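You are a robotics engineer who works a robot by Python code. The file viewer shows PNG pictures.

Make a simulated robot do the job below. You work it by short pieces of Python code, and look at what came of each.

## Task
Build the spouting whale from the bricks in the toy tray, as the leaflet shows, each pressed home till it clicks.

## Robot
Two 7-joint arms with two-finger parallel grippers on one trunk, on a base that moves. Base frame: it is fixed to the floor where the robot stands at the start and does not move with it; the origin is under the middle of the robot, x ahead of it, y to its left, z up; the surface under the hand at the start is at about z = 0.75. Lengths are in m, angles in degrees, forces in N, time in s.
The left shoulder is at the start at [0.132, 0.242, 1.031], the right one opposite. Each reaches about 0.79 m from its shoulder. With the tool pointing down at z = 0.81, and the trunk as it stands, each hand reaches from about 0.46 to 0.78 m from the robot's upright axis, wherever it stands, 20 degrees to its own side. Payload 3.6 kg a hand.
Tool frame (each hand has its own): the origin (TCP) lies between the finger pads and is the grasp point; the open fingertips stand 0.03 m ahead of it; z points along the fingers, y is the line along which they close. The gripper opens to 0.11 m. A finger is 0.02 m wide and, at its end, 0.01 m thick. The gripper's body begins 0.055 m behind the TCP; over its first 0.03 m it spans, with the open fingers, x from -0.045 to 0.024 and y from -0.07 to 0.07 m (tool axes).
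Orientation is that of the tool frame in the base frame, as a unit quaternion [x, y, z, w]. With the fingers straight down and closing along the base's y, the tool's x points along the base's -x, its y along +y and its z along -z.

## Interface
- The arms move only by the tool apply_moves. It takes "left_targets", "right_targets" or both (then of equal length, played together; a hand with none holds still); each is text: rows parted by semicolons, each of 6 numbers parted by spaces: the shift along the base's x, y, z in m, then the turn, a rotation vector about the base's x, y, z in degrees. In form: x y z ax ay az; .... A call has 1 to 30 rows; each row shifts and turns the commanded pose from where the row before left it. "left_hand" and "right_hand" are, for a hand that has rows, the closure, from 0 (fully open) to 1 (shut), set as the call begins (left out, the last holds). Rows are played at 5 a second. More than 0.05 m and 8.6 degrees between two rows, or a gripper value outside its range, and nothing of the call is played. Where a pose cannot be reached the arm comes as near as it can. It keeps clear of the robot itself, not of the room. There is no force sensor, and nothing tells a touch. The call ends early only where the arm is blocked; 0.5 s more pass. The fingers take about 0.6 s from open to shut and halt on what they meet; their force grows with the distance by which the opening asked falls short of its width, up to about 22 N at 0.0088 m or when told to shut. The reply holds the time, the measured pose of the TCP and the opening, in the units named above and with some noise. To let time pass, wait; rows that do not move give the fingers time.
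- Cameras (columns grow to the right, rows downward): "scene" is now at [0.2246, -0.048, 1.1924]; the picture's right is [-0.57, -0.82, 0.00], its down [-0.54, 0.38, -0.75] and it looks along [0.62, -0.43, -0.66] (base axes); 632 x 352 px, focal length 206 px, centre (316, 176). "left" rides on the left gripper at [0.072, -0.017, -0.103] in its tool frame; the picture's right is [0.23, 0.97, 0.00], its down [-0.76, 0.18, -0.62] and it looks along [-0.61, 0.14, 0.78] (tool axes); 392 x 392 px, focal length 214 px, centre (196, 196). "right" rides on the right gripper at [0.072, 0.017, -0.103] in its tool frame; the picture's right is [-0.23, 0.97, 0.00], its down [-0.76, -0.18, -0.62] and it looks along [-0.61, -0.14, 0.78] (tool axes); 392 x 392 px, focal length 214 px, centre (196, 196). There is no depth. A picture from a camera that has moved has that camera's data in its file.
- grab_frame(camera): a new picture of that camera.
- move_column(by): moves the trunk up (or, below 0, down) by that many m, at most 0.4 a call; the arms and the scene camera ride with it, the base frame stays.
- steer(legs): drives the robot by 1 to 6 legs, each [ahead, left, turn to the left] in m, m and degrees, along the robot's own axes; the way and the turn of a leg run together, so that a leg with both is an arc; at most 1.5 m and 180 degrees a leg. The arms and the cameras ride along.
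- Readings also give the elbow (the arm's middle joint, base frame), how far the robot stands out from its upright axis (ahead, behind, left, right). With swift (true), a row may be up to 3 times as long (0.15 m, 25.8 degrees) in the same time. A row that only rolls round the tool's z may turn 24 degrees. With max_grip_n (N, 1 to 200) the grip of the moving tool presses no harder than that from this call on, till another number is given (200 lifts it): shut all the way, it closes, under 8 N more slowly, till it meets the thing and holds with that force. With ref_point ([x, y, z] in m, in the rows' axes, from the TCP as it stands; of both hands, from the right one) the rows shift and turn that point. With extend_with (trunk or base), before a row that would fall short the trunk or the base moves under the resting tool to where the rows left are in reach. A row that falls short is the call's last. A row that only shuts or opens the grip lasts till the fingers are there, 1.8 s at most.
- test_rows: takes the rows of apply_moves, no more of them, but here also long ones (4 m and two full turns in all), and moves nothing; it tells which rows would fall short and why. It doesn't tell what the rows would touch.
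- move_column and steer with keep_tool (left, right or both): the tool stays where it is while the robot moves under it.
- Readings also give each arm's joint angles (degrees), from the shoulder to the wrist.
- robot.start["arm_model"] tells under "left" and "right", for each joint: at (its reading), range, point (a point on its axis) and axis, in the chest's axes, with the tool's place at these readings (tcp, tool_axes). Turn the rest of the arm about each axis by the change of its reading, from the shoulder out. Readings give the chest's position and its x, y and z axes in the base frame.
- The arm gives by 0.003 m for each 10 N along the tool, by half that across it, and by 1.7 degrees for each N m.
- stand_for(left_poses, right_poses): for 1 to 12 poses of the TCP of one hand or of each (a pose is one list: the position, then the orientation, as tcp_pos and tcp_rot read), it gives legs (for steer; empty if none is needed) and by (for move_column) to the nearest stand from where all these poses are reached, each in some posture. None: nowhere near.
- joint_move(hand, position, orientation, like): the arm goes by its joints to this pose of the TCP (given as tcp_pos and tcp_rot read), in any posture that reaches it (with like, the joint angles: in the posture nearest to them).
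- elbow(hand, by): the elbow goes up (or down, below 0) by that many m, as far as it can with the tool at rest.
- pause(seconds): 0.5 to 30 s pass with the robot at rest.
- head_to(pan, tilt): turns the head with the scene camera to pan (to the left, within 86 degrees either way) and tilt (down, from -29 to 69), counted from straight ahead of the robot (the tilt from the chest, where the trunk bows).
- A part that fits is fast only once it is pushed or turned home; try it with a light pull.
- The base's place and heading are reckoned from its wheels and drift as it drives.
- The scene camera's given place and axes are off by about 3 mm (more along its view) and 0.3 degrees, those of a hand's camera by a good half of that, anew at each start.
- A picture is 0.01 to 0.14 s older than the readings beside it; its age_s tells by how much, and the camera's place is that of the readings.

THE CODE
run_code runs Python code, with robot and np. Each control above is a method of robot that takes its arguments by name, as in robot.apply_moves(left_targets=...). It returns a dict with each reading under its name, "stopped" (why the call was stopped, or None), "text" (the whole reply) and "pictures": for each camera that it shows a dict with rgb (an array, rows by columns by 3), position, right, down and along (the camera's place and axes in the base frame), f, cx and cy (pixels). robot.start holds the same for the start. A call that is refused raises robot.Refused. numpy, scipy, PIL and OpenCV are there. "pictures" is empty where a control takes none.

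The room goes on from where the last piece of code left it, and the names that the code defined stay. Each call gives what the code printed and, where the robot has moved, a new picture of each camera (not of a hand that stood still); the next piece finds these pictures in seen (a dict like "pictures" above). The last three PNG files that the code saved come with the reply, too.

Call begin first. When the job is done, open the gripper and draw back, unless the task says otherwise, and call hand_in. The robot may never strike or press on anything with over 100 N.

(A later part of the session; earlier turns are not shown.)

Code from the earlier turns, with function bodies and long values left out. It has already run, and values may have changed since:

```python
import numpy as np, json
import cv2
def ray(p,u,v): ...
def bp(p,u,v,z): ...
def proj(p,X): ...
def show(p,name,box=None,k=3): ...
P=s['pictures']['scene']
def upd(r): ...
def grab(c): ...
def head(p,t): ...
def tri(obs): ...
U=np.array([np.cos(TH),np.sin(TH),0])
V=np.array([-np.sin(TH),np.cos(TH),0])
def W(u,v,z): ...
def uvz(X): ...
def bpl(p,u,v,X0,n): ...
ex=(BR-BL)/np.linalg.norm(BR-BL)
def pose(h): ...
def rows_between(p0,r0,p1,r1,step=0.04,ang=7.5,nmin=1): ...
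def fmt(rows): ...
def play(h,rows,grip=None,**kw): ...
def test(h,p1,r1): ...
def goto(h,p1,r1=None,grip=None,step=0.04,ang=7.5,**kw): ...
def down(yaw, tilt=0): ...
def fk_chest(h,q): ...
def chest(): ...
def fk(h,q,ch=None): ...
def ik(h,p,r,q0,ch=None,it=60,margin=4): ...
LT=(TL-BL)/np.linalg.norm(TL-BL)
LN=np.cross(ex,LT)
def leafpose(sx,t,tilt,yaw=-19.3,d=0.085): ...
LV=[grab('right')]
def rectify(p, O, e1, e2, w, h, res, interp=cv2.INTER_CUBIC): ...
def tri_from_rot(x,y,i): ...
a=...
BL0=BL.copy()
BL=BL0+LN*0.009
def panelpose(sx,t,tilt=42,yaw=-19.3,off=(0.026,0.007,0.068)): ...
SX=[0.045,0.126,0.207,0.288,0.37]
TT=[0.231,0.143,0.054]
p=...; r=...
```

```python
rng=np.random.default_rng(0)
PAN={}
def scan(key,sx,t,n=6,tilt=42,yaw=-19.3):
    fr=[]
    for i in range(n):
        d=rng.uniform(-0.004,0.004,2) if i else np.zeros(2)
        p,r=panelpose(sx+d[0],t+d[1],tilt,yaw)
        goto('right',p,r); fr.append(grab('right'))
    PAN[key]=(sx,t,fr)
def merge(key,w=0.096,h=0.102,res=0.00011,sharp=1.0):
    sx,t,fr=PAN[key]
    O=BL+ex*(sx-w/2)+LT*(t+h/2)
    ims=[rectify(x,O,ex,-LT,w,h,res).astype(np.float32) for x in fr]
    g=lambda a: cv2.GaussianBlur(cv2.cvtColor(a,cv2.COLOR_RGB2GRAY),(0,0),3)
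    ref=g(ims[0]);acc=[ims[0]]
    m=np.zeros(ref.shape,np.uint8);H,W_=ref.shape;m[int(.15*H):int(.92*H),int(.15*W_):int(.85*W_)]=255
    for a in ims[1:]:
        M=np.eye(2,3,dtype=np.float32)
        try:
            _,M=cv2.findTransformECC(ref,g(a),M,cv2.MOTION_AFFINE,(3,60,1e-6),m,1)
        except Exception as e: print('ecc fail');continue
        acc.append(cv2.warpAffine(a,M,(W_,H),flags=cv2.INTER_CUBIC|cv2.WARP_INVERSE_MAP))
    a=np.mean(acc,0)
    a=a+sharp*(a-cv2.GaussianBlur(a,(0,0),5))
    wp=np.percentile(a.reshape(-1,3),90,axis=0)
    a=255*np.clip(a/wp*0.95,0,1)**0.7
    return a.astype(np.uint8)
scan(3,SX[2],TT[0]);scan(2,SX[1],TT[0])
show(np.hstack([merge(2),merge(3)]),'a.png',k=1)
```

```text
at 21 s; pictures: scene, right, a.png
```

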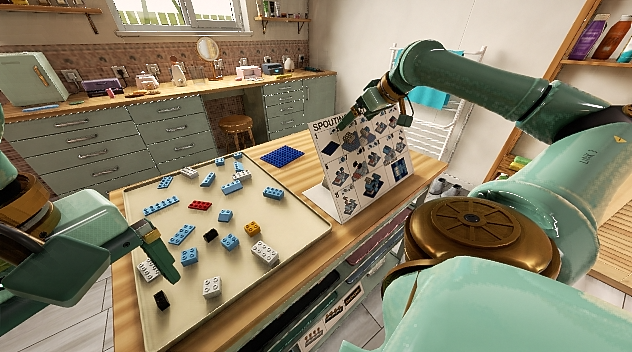

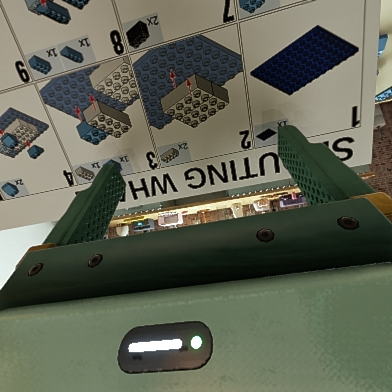

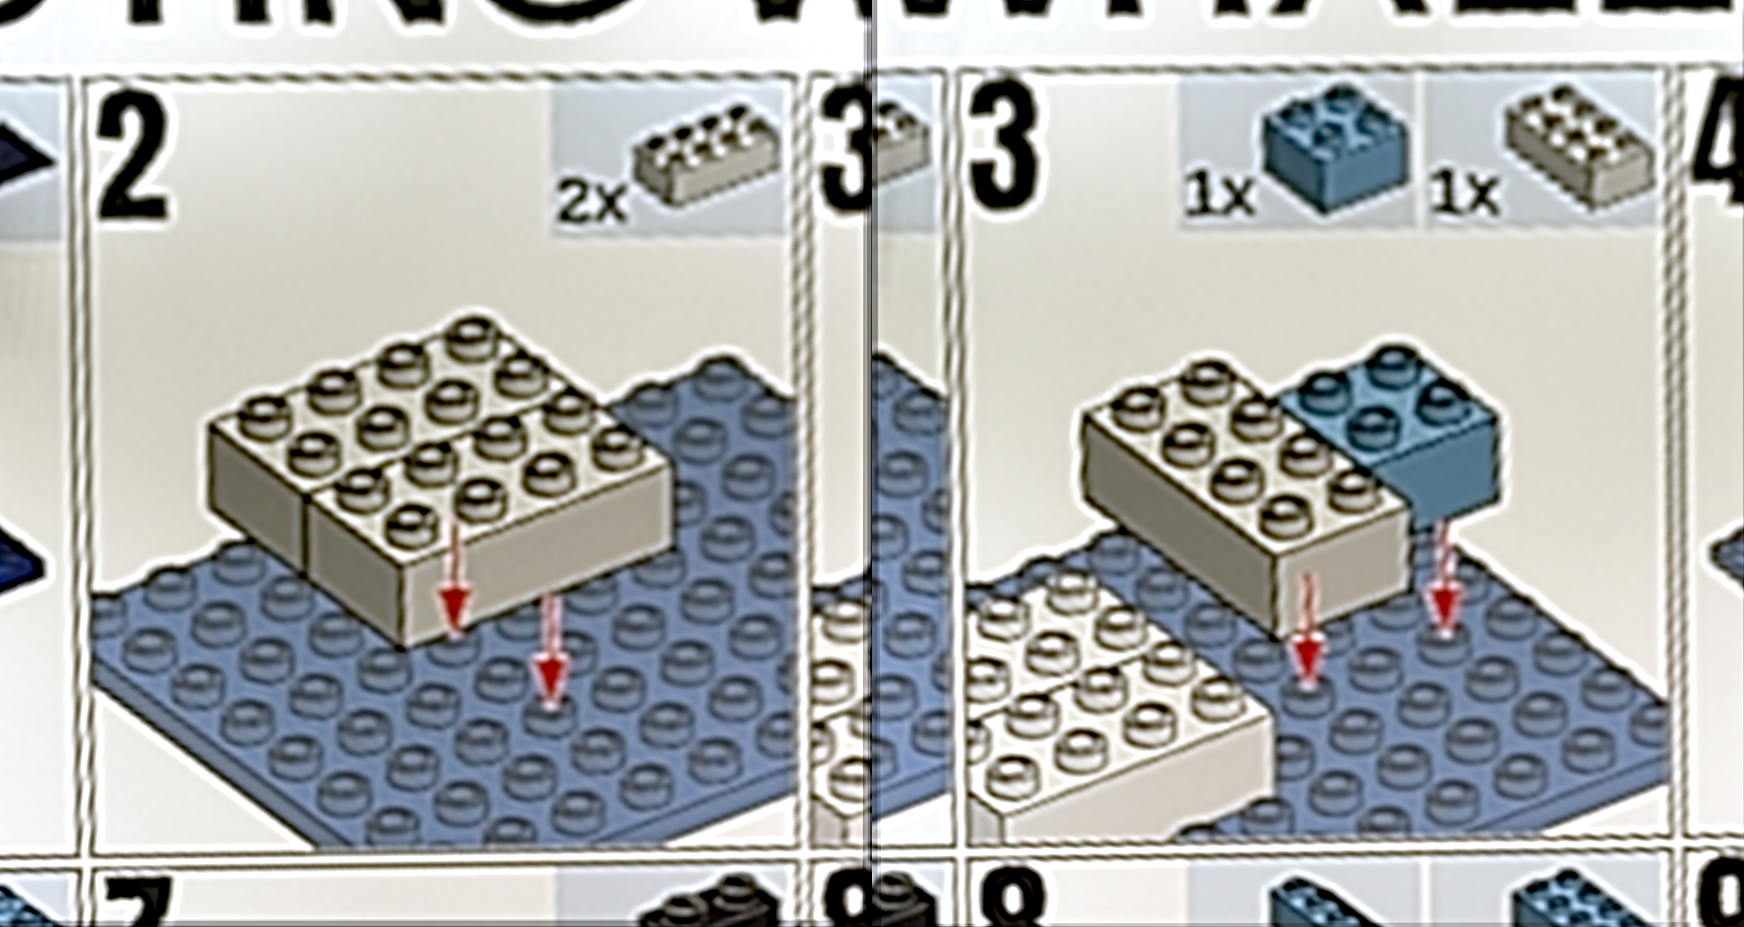

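```python
scan(1,SX[0],TT[0],n=4);scan(4,SX[3],TT[0],n=8);scan(5,SX[4],TT[0],n=8)
scan(10,SX[4],TT[1],n=8);scan(9,SX[3],TT[1]);scan(8,SX[2],TT[1],n=8)
show(np.hstack([merge(4,sharp=.7),merge(5,sharp=.7)]),'a.png',k=1)
show(np.hstack([merge(1,sharp=.7),merge(8,sharp=.7)]),'b.png',k=1)
show(np.hstack([merge(9,sharp=.7),merge(10,sharp=.7)]),'c.png',k=1)
```

```text
goto err [0.002  0.0023 0.0009] 0.4477387500531378
at 48 s; pictures: scene, right, a.png, b.png, c.png
```

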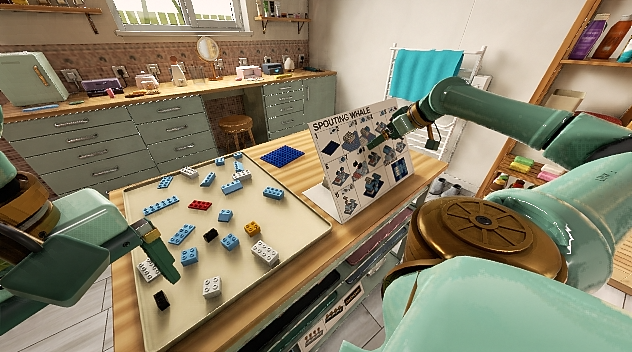

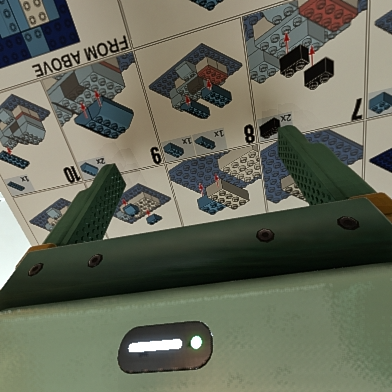

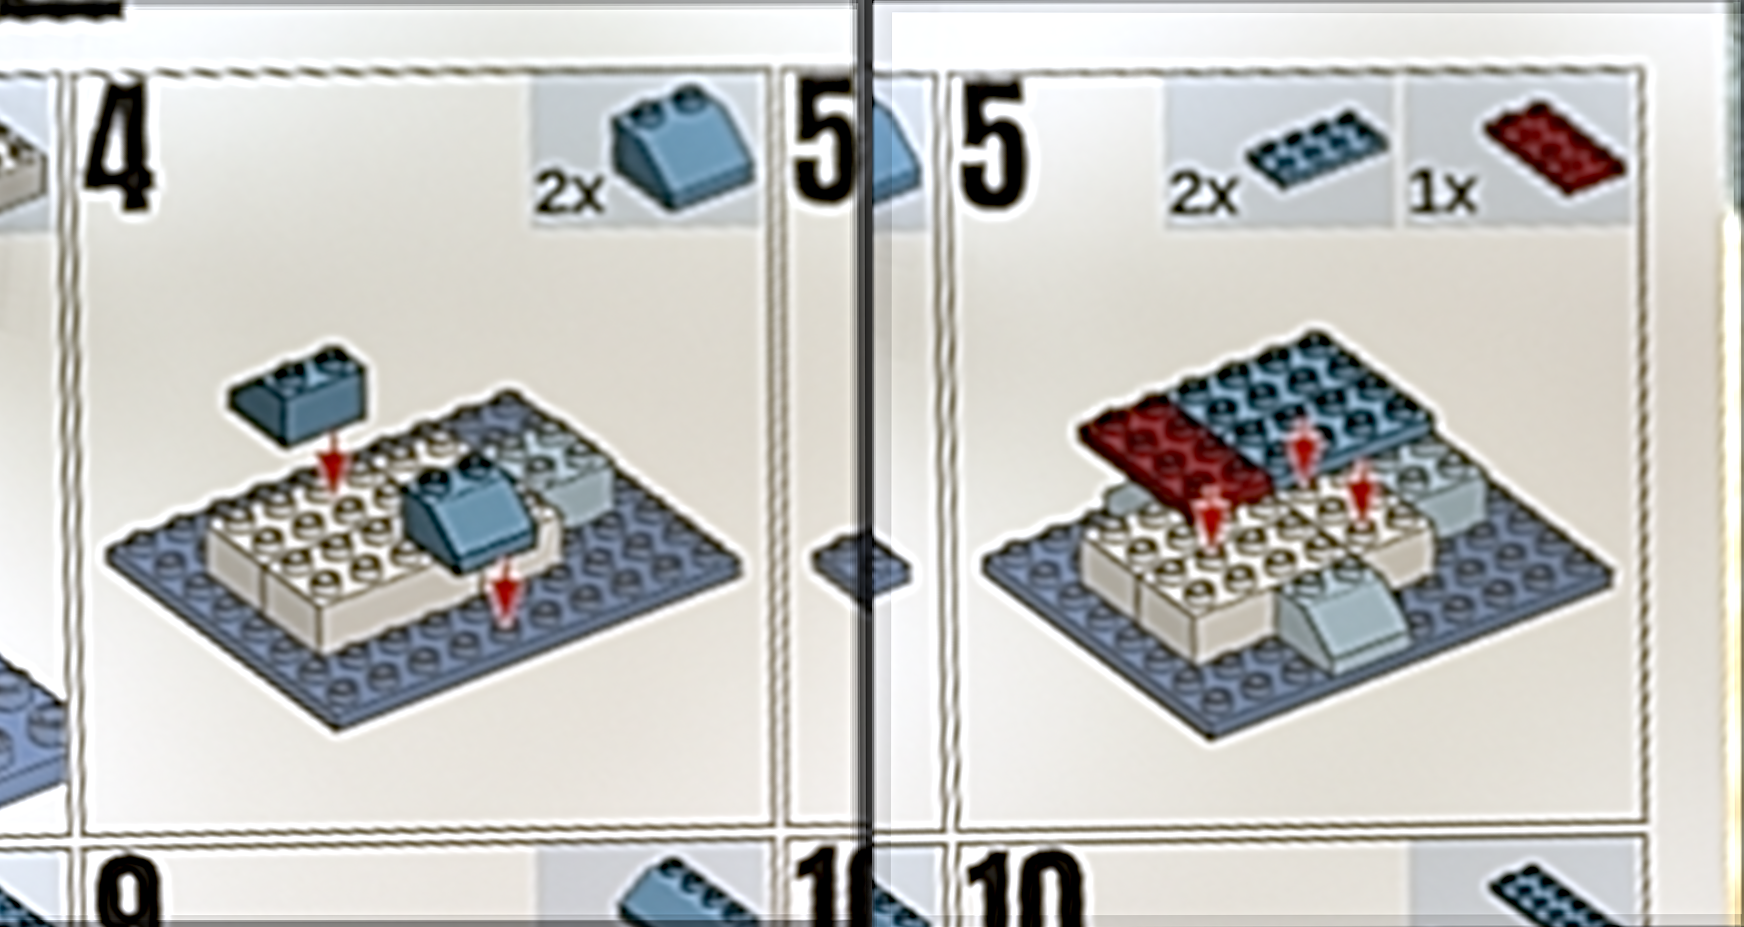

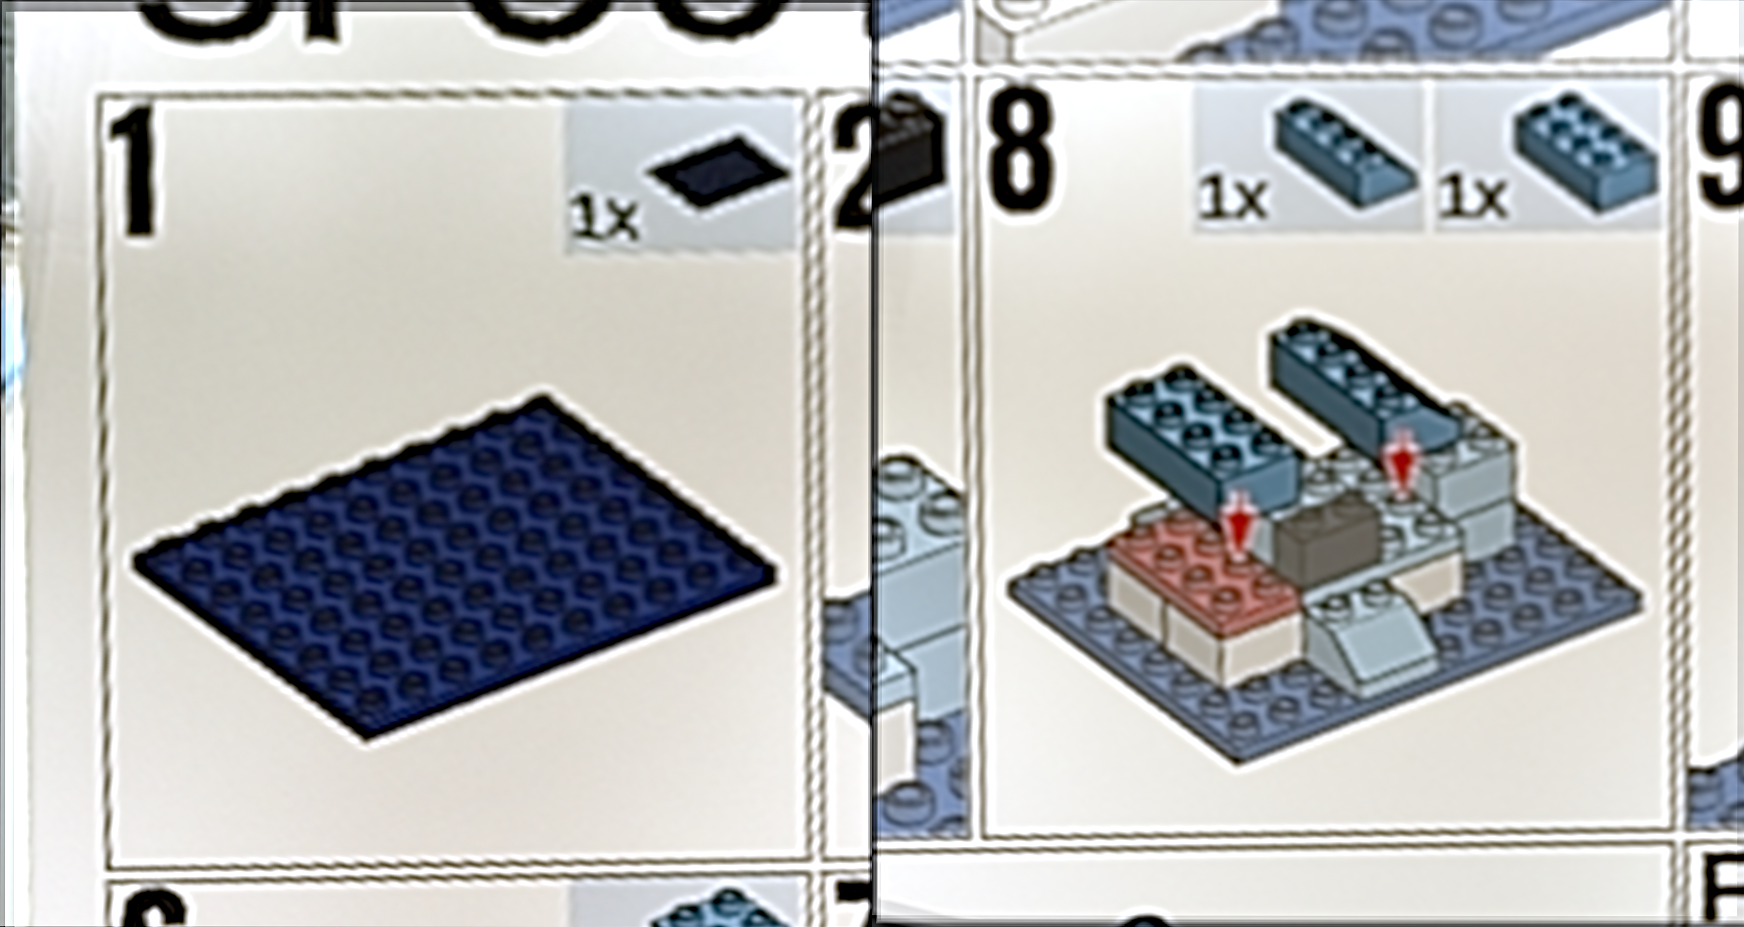

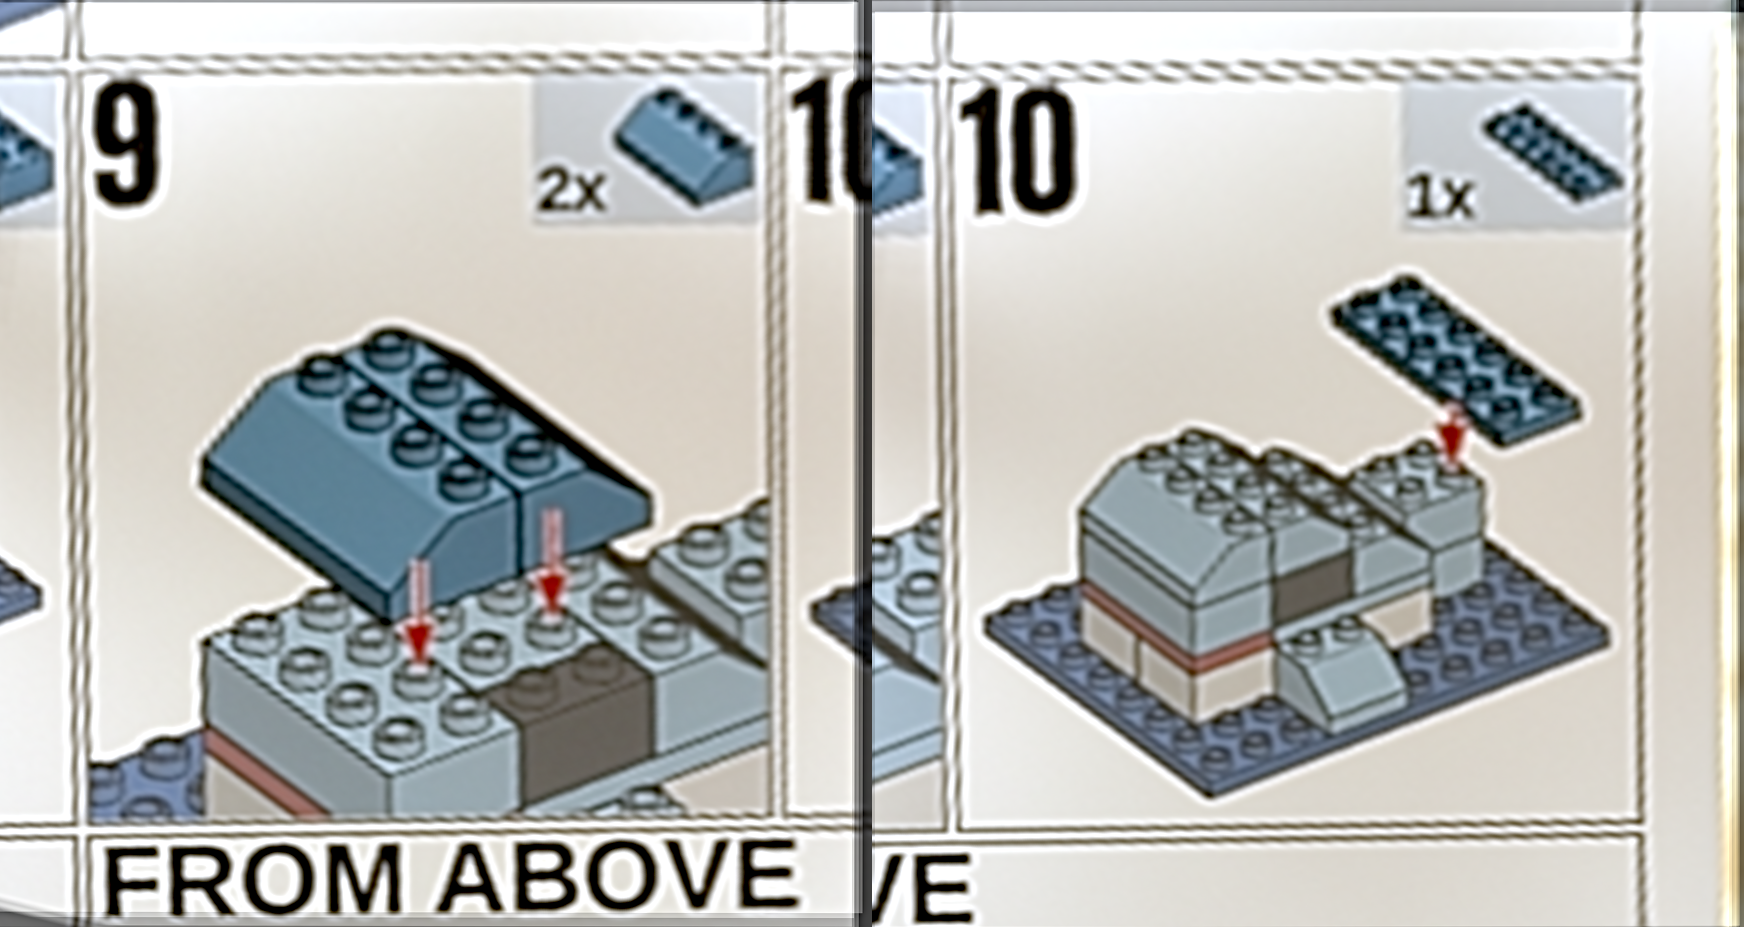

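```python
scan(7,SX[1],TT[1]);scan(6,SX[0],TT[1],n=8)
p,r=panelpose(SX[0],TT[2],tilt=33);print(test('right',p,r))
scan(11,SX[0],TT[2],n=8,tilt=33)
scan('fin',0.207,TT[2],n=6,tilt=40);scan('fin0',0.166,TT[2],n=6,tilt=40)
scan('top',0.33,TT[2],n=6,tilt=40)
show(np.hstack([merge(6,sharp=.7),merge(7,sharp=.7)]),'a.png',k=1)
show(np.hstack([merge(11,sharp=.7),merge('top',sharp=.7)]),'b.png',k=1)
show(merge('fin0',w=0.14,res=0.0001,sharp=.7),'c.png',k=1)
```

```text
every row is in reach
goto err [-0.0003 -0.0034  0.0001] 0.4618057616610058
goto err [-0.0008  0.0015 -0.0027] 0.37635410211369735
at 75 s; pictures: scene, right, a.png, b.png, c.png
```

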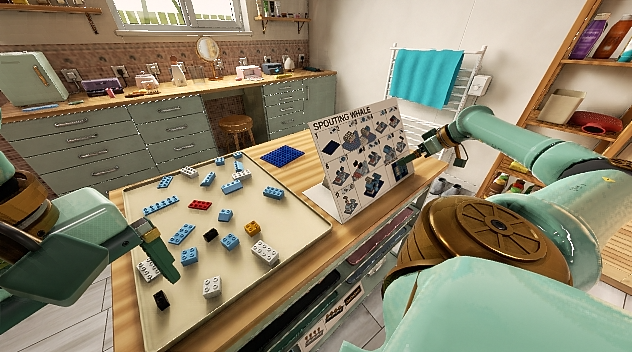

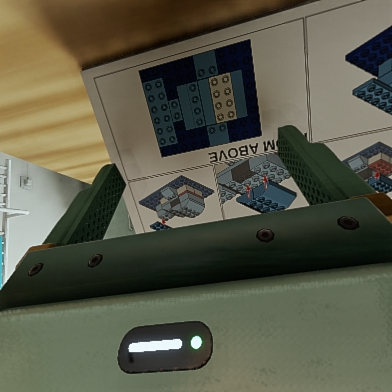

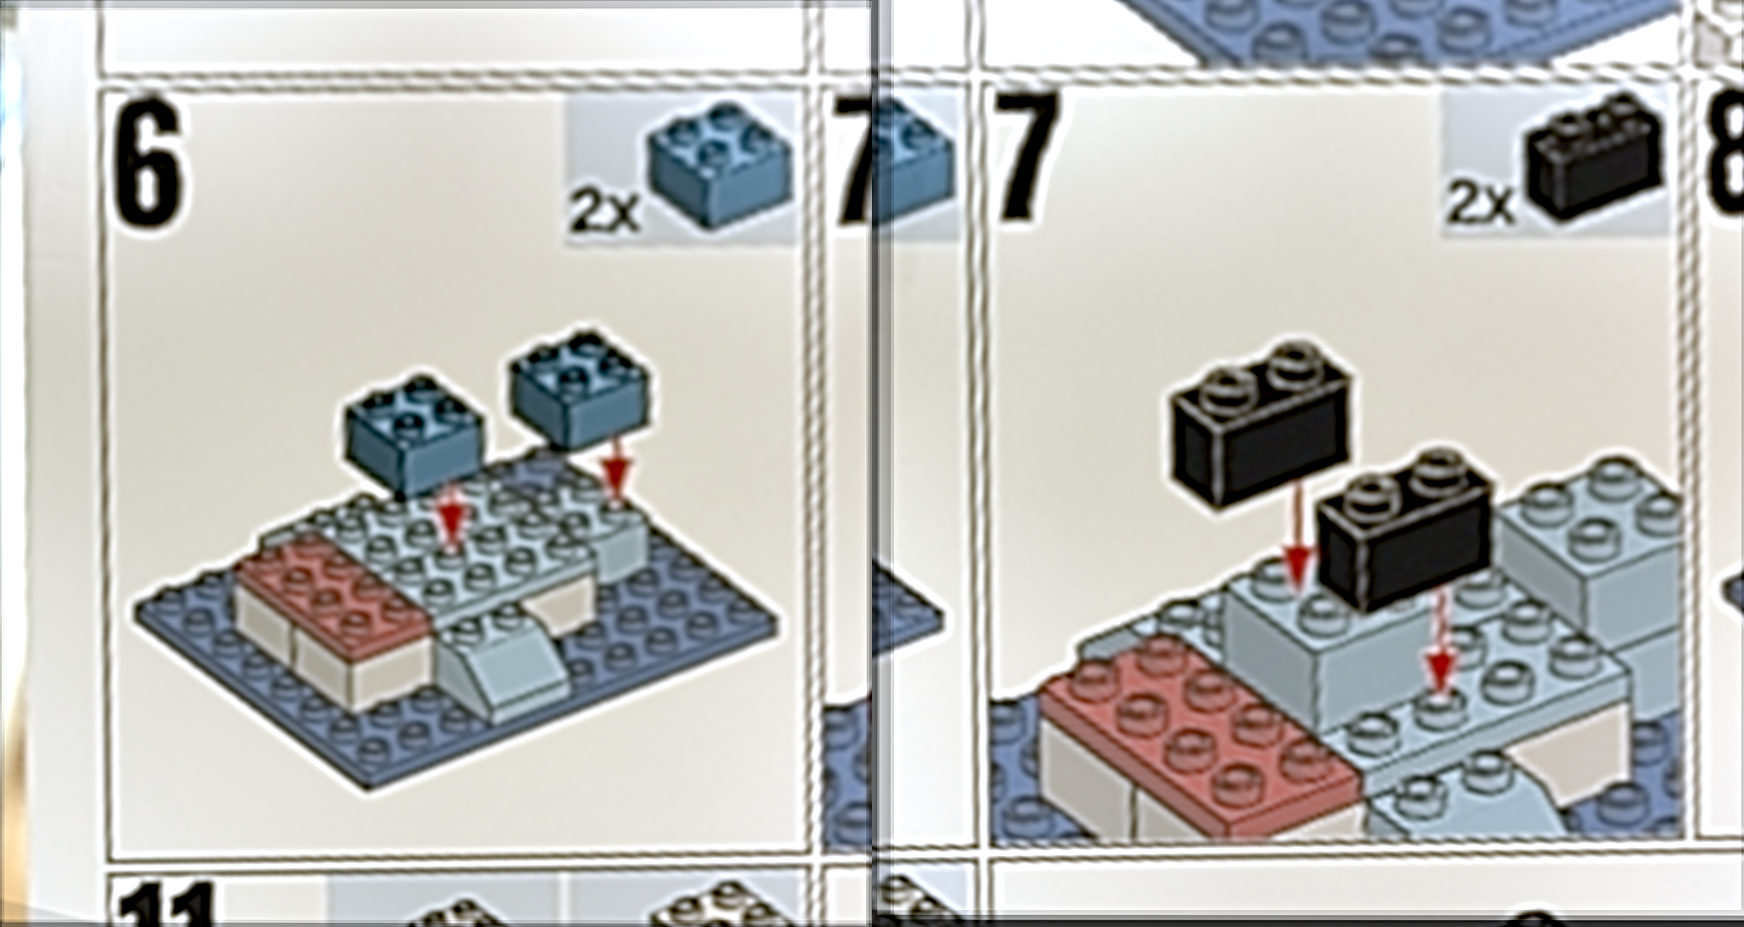

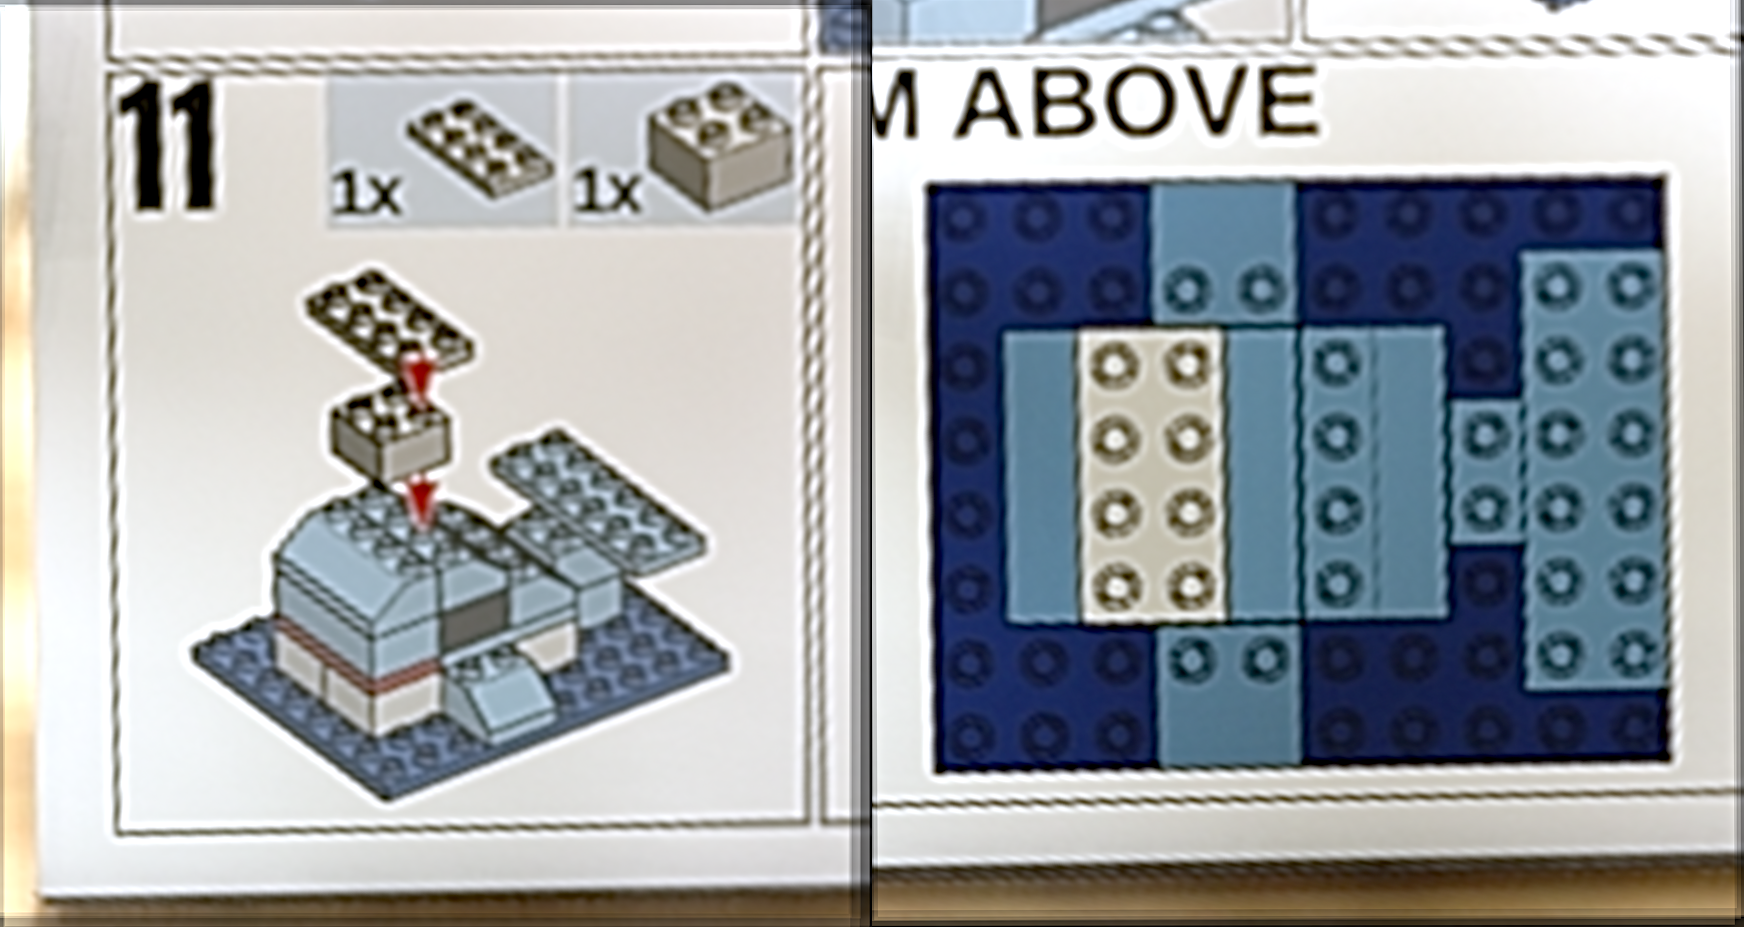

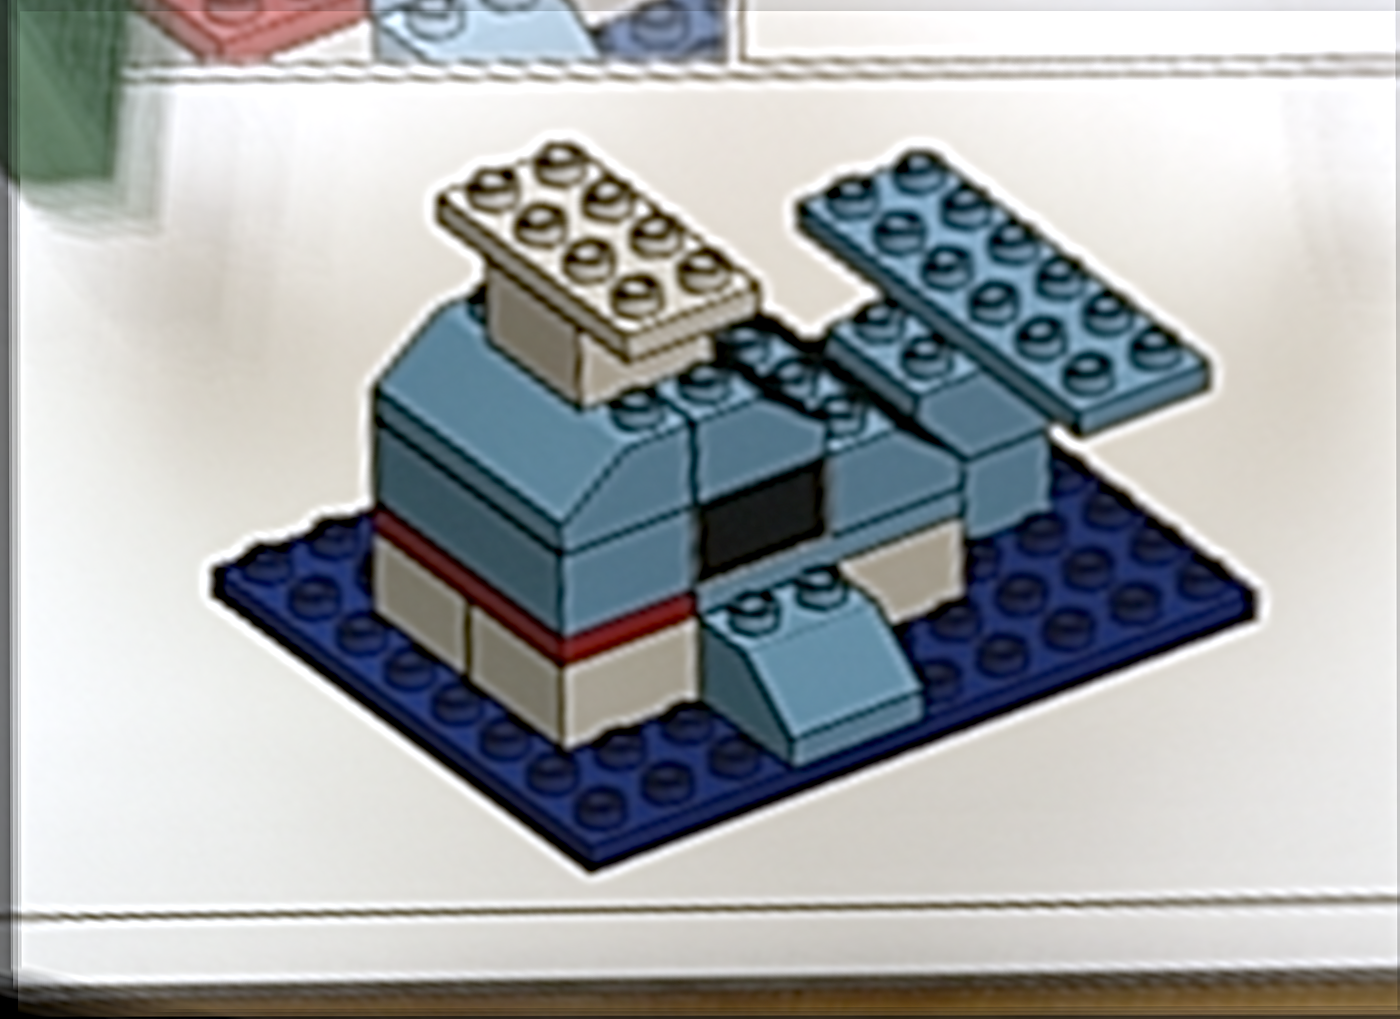

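```python
p,r=leafpose(0.25,0.16,25,d=0.2);print(uvz(p),test('right',p,r))
goto('right',p,r)
head(-60,35);S1=grab('scene')
head(-75,25);S2=grab('scene')
head(-30,25);S3=grab('scene')
def topview(p,u0,u1,v0,v1,z,res):
    # picture: up = +u, left = +v
    return rectify(p,W(u1,v1,z),-V,-U,v1-v0,u1-u0,res)
a=[topview(x,0.4,1.12,-0.6,0.2,0.765,0.001) for x in (S1,P)]
show(np.hstack(a),'a.png',k=1.2)
show(S2,'b.png',k=3)
```

```text
[ 0.4599 -0.5768  1.0731] every row is in reach
at 80 s; pictures: scene, right, a.png, b.png
```

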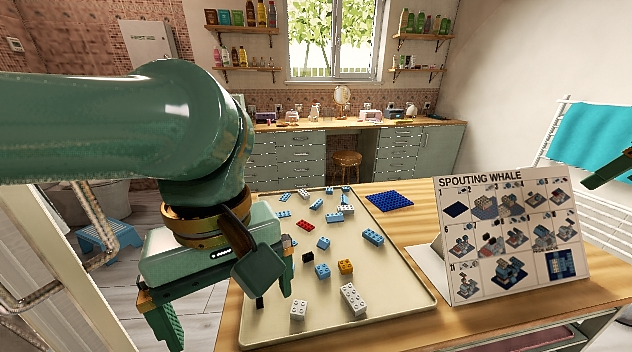

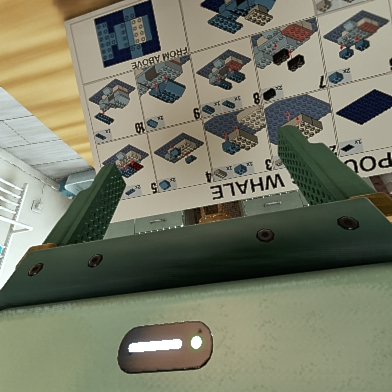

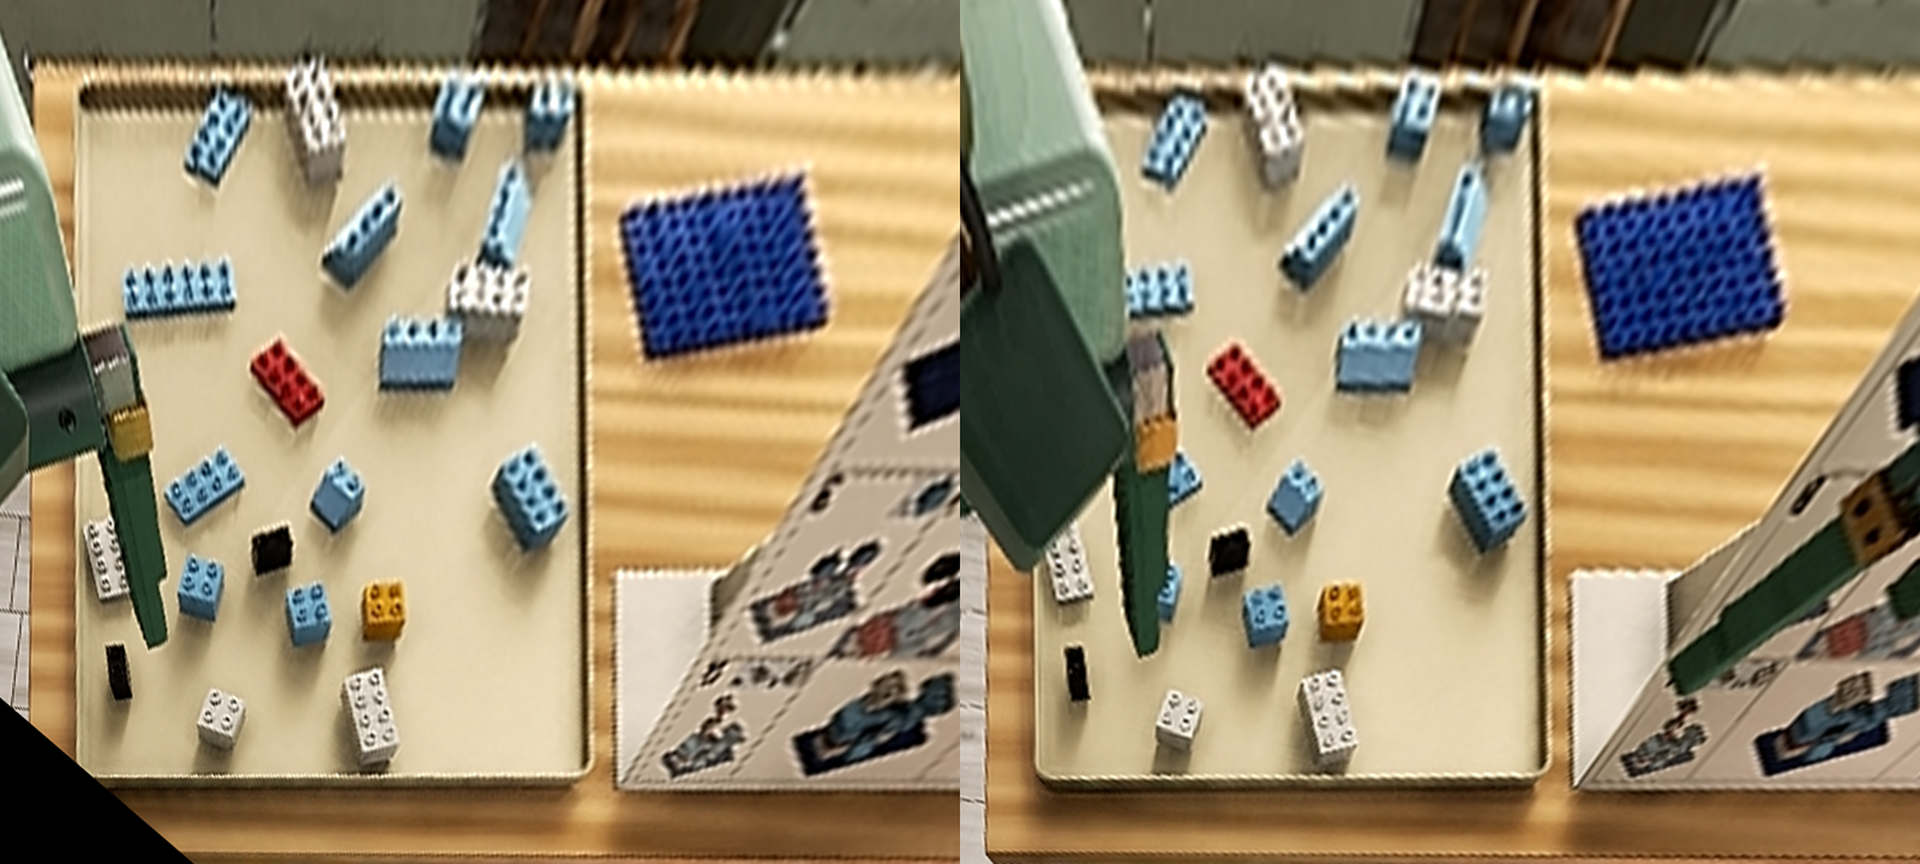

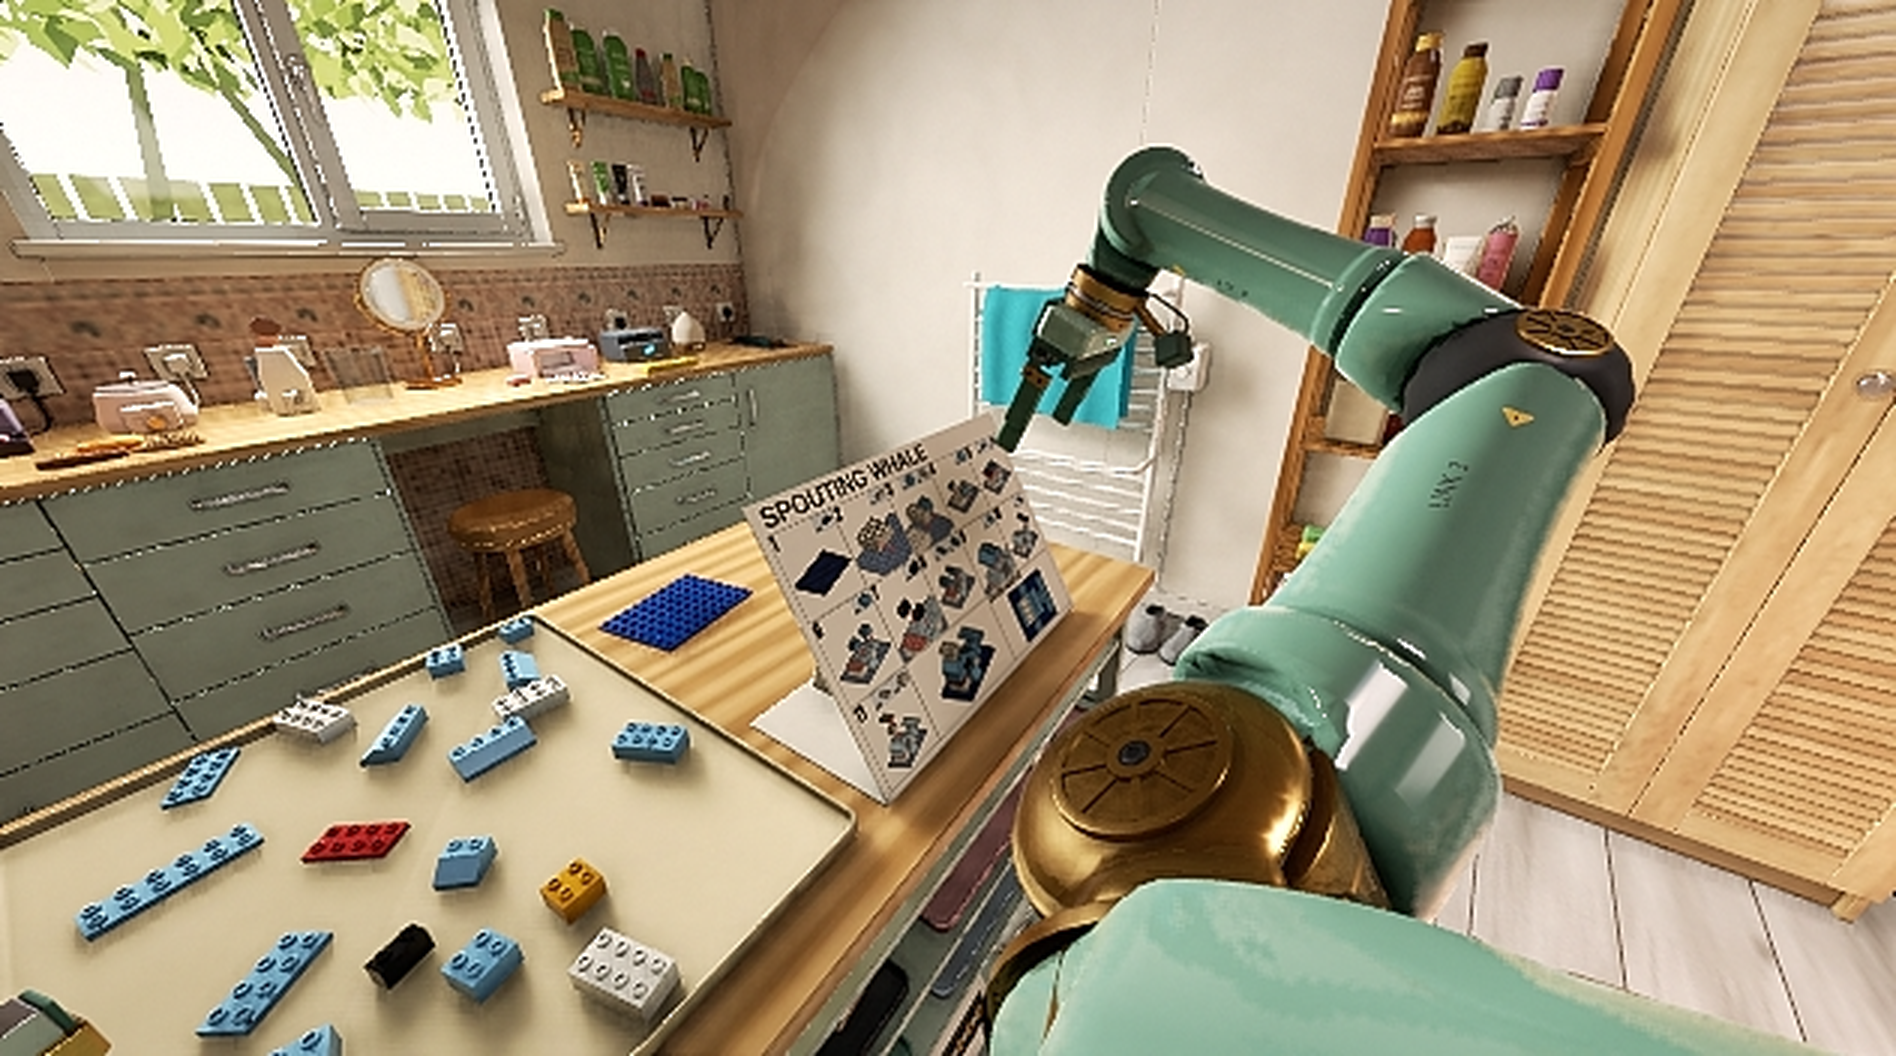

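```python
for n,(u,v,z) in dict(slip1=(1140,650,0),slip2=(1175,665,0),wallbase=(1200,600,0),shelfleg=(1250,615,0),ward1=(1500,785,0),ward2=(1850,920,0),cnt_corner=(833,347,0.86),cnt_l=(0,495,0.86),stool=(513,515,0.6)).items():
    print(n,uvz(bp(S2,u/3,v/3,z)))
print('counter corner tri',uvz(tri([(S2,(833/3,347/3)),(P,(1382/3,140/3))])[0]))
a=[topview(x,-1.0,3.2,-2.6,1.6,0.0,0.0045) for x in (S2,S3)]
for im in a:
    for g in np.arange(-1,3.3,.5): y=int((3.2-g)/.0045);cv2.line(im,(0,y),(1000,y),(255,0,0),1);cv2.putText(im,'u%.1f'%g,(0,y-2),0,.5,(255,255,0),1)
    for g in np.arange(-2.5,1.6,.5): x=int((1.6-g)/.0045);cv2.line(im,(x,0),(x,1000),(255,0,0),1);cv2.putText(im,'v%.1f'%g,(x,925),0,.5,(255,255,0),1)
show(np.hstack(a),'a.png',k=1)
show(S3,'b.png',k=3)
```

```text
slip1 [ 0.6172 -1.758   0.    ]
slip2 [ 0.4995 -1.7427  0.    ]
wallbase [ 0.5345 -2.1915  0.    ]
shelfleg [ 0.3598 -2.1872  0.    ]
ward1 [-0.3006 -1.7132  0.    ]
ward2 [-0.8372 -1.675   0.    ]
cnt_corner [ 1.8865 -1.7385  0.86  ]
cnt_l [1.9142 0.0697 0.86  ]
stool [ 1.8827 -0.5747  0.6   ]
counter corner tri [ 2.3802 -2.2388  0.7568]
at 80 s; pictures: a.png, b.png
```

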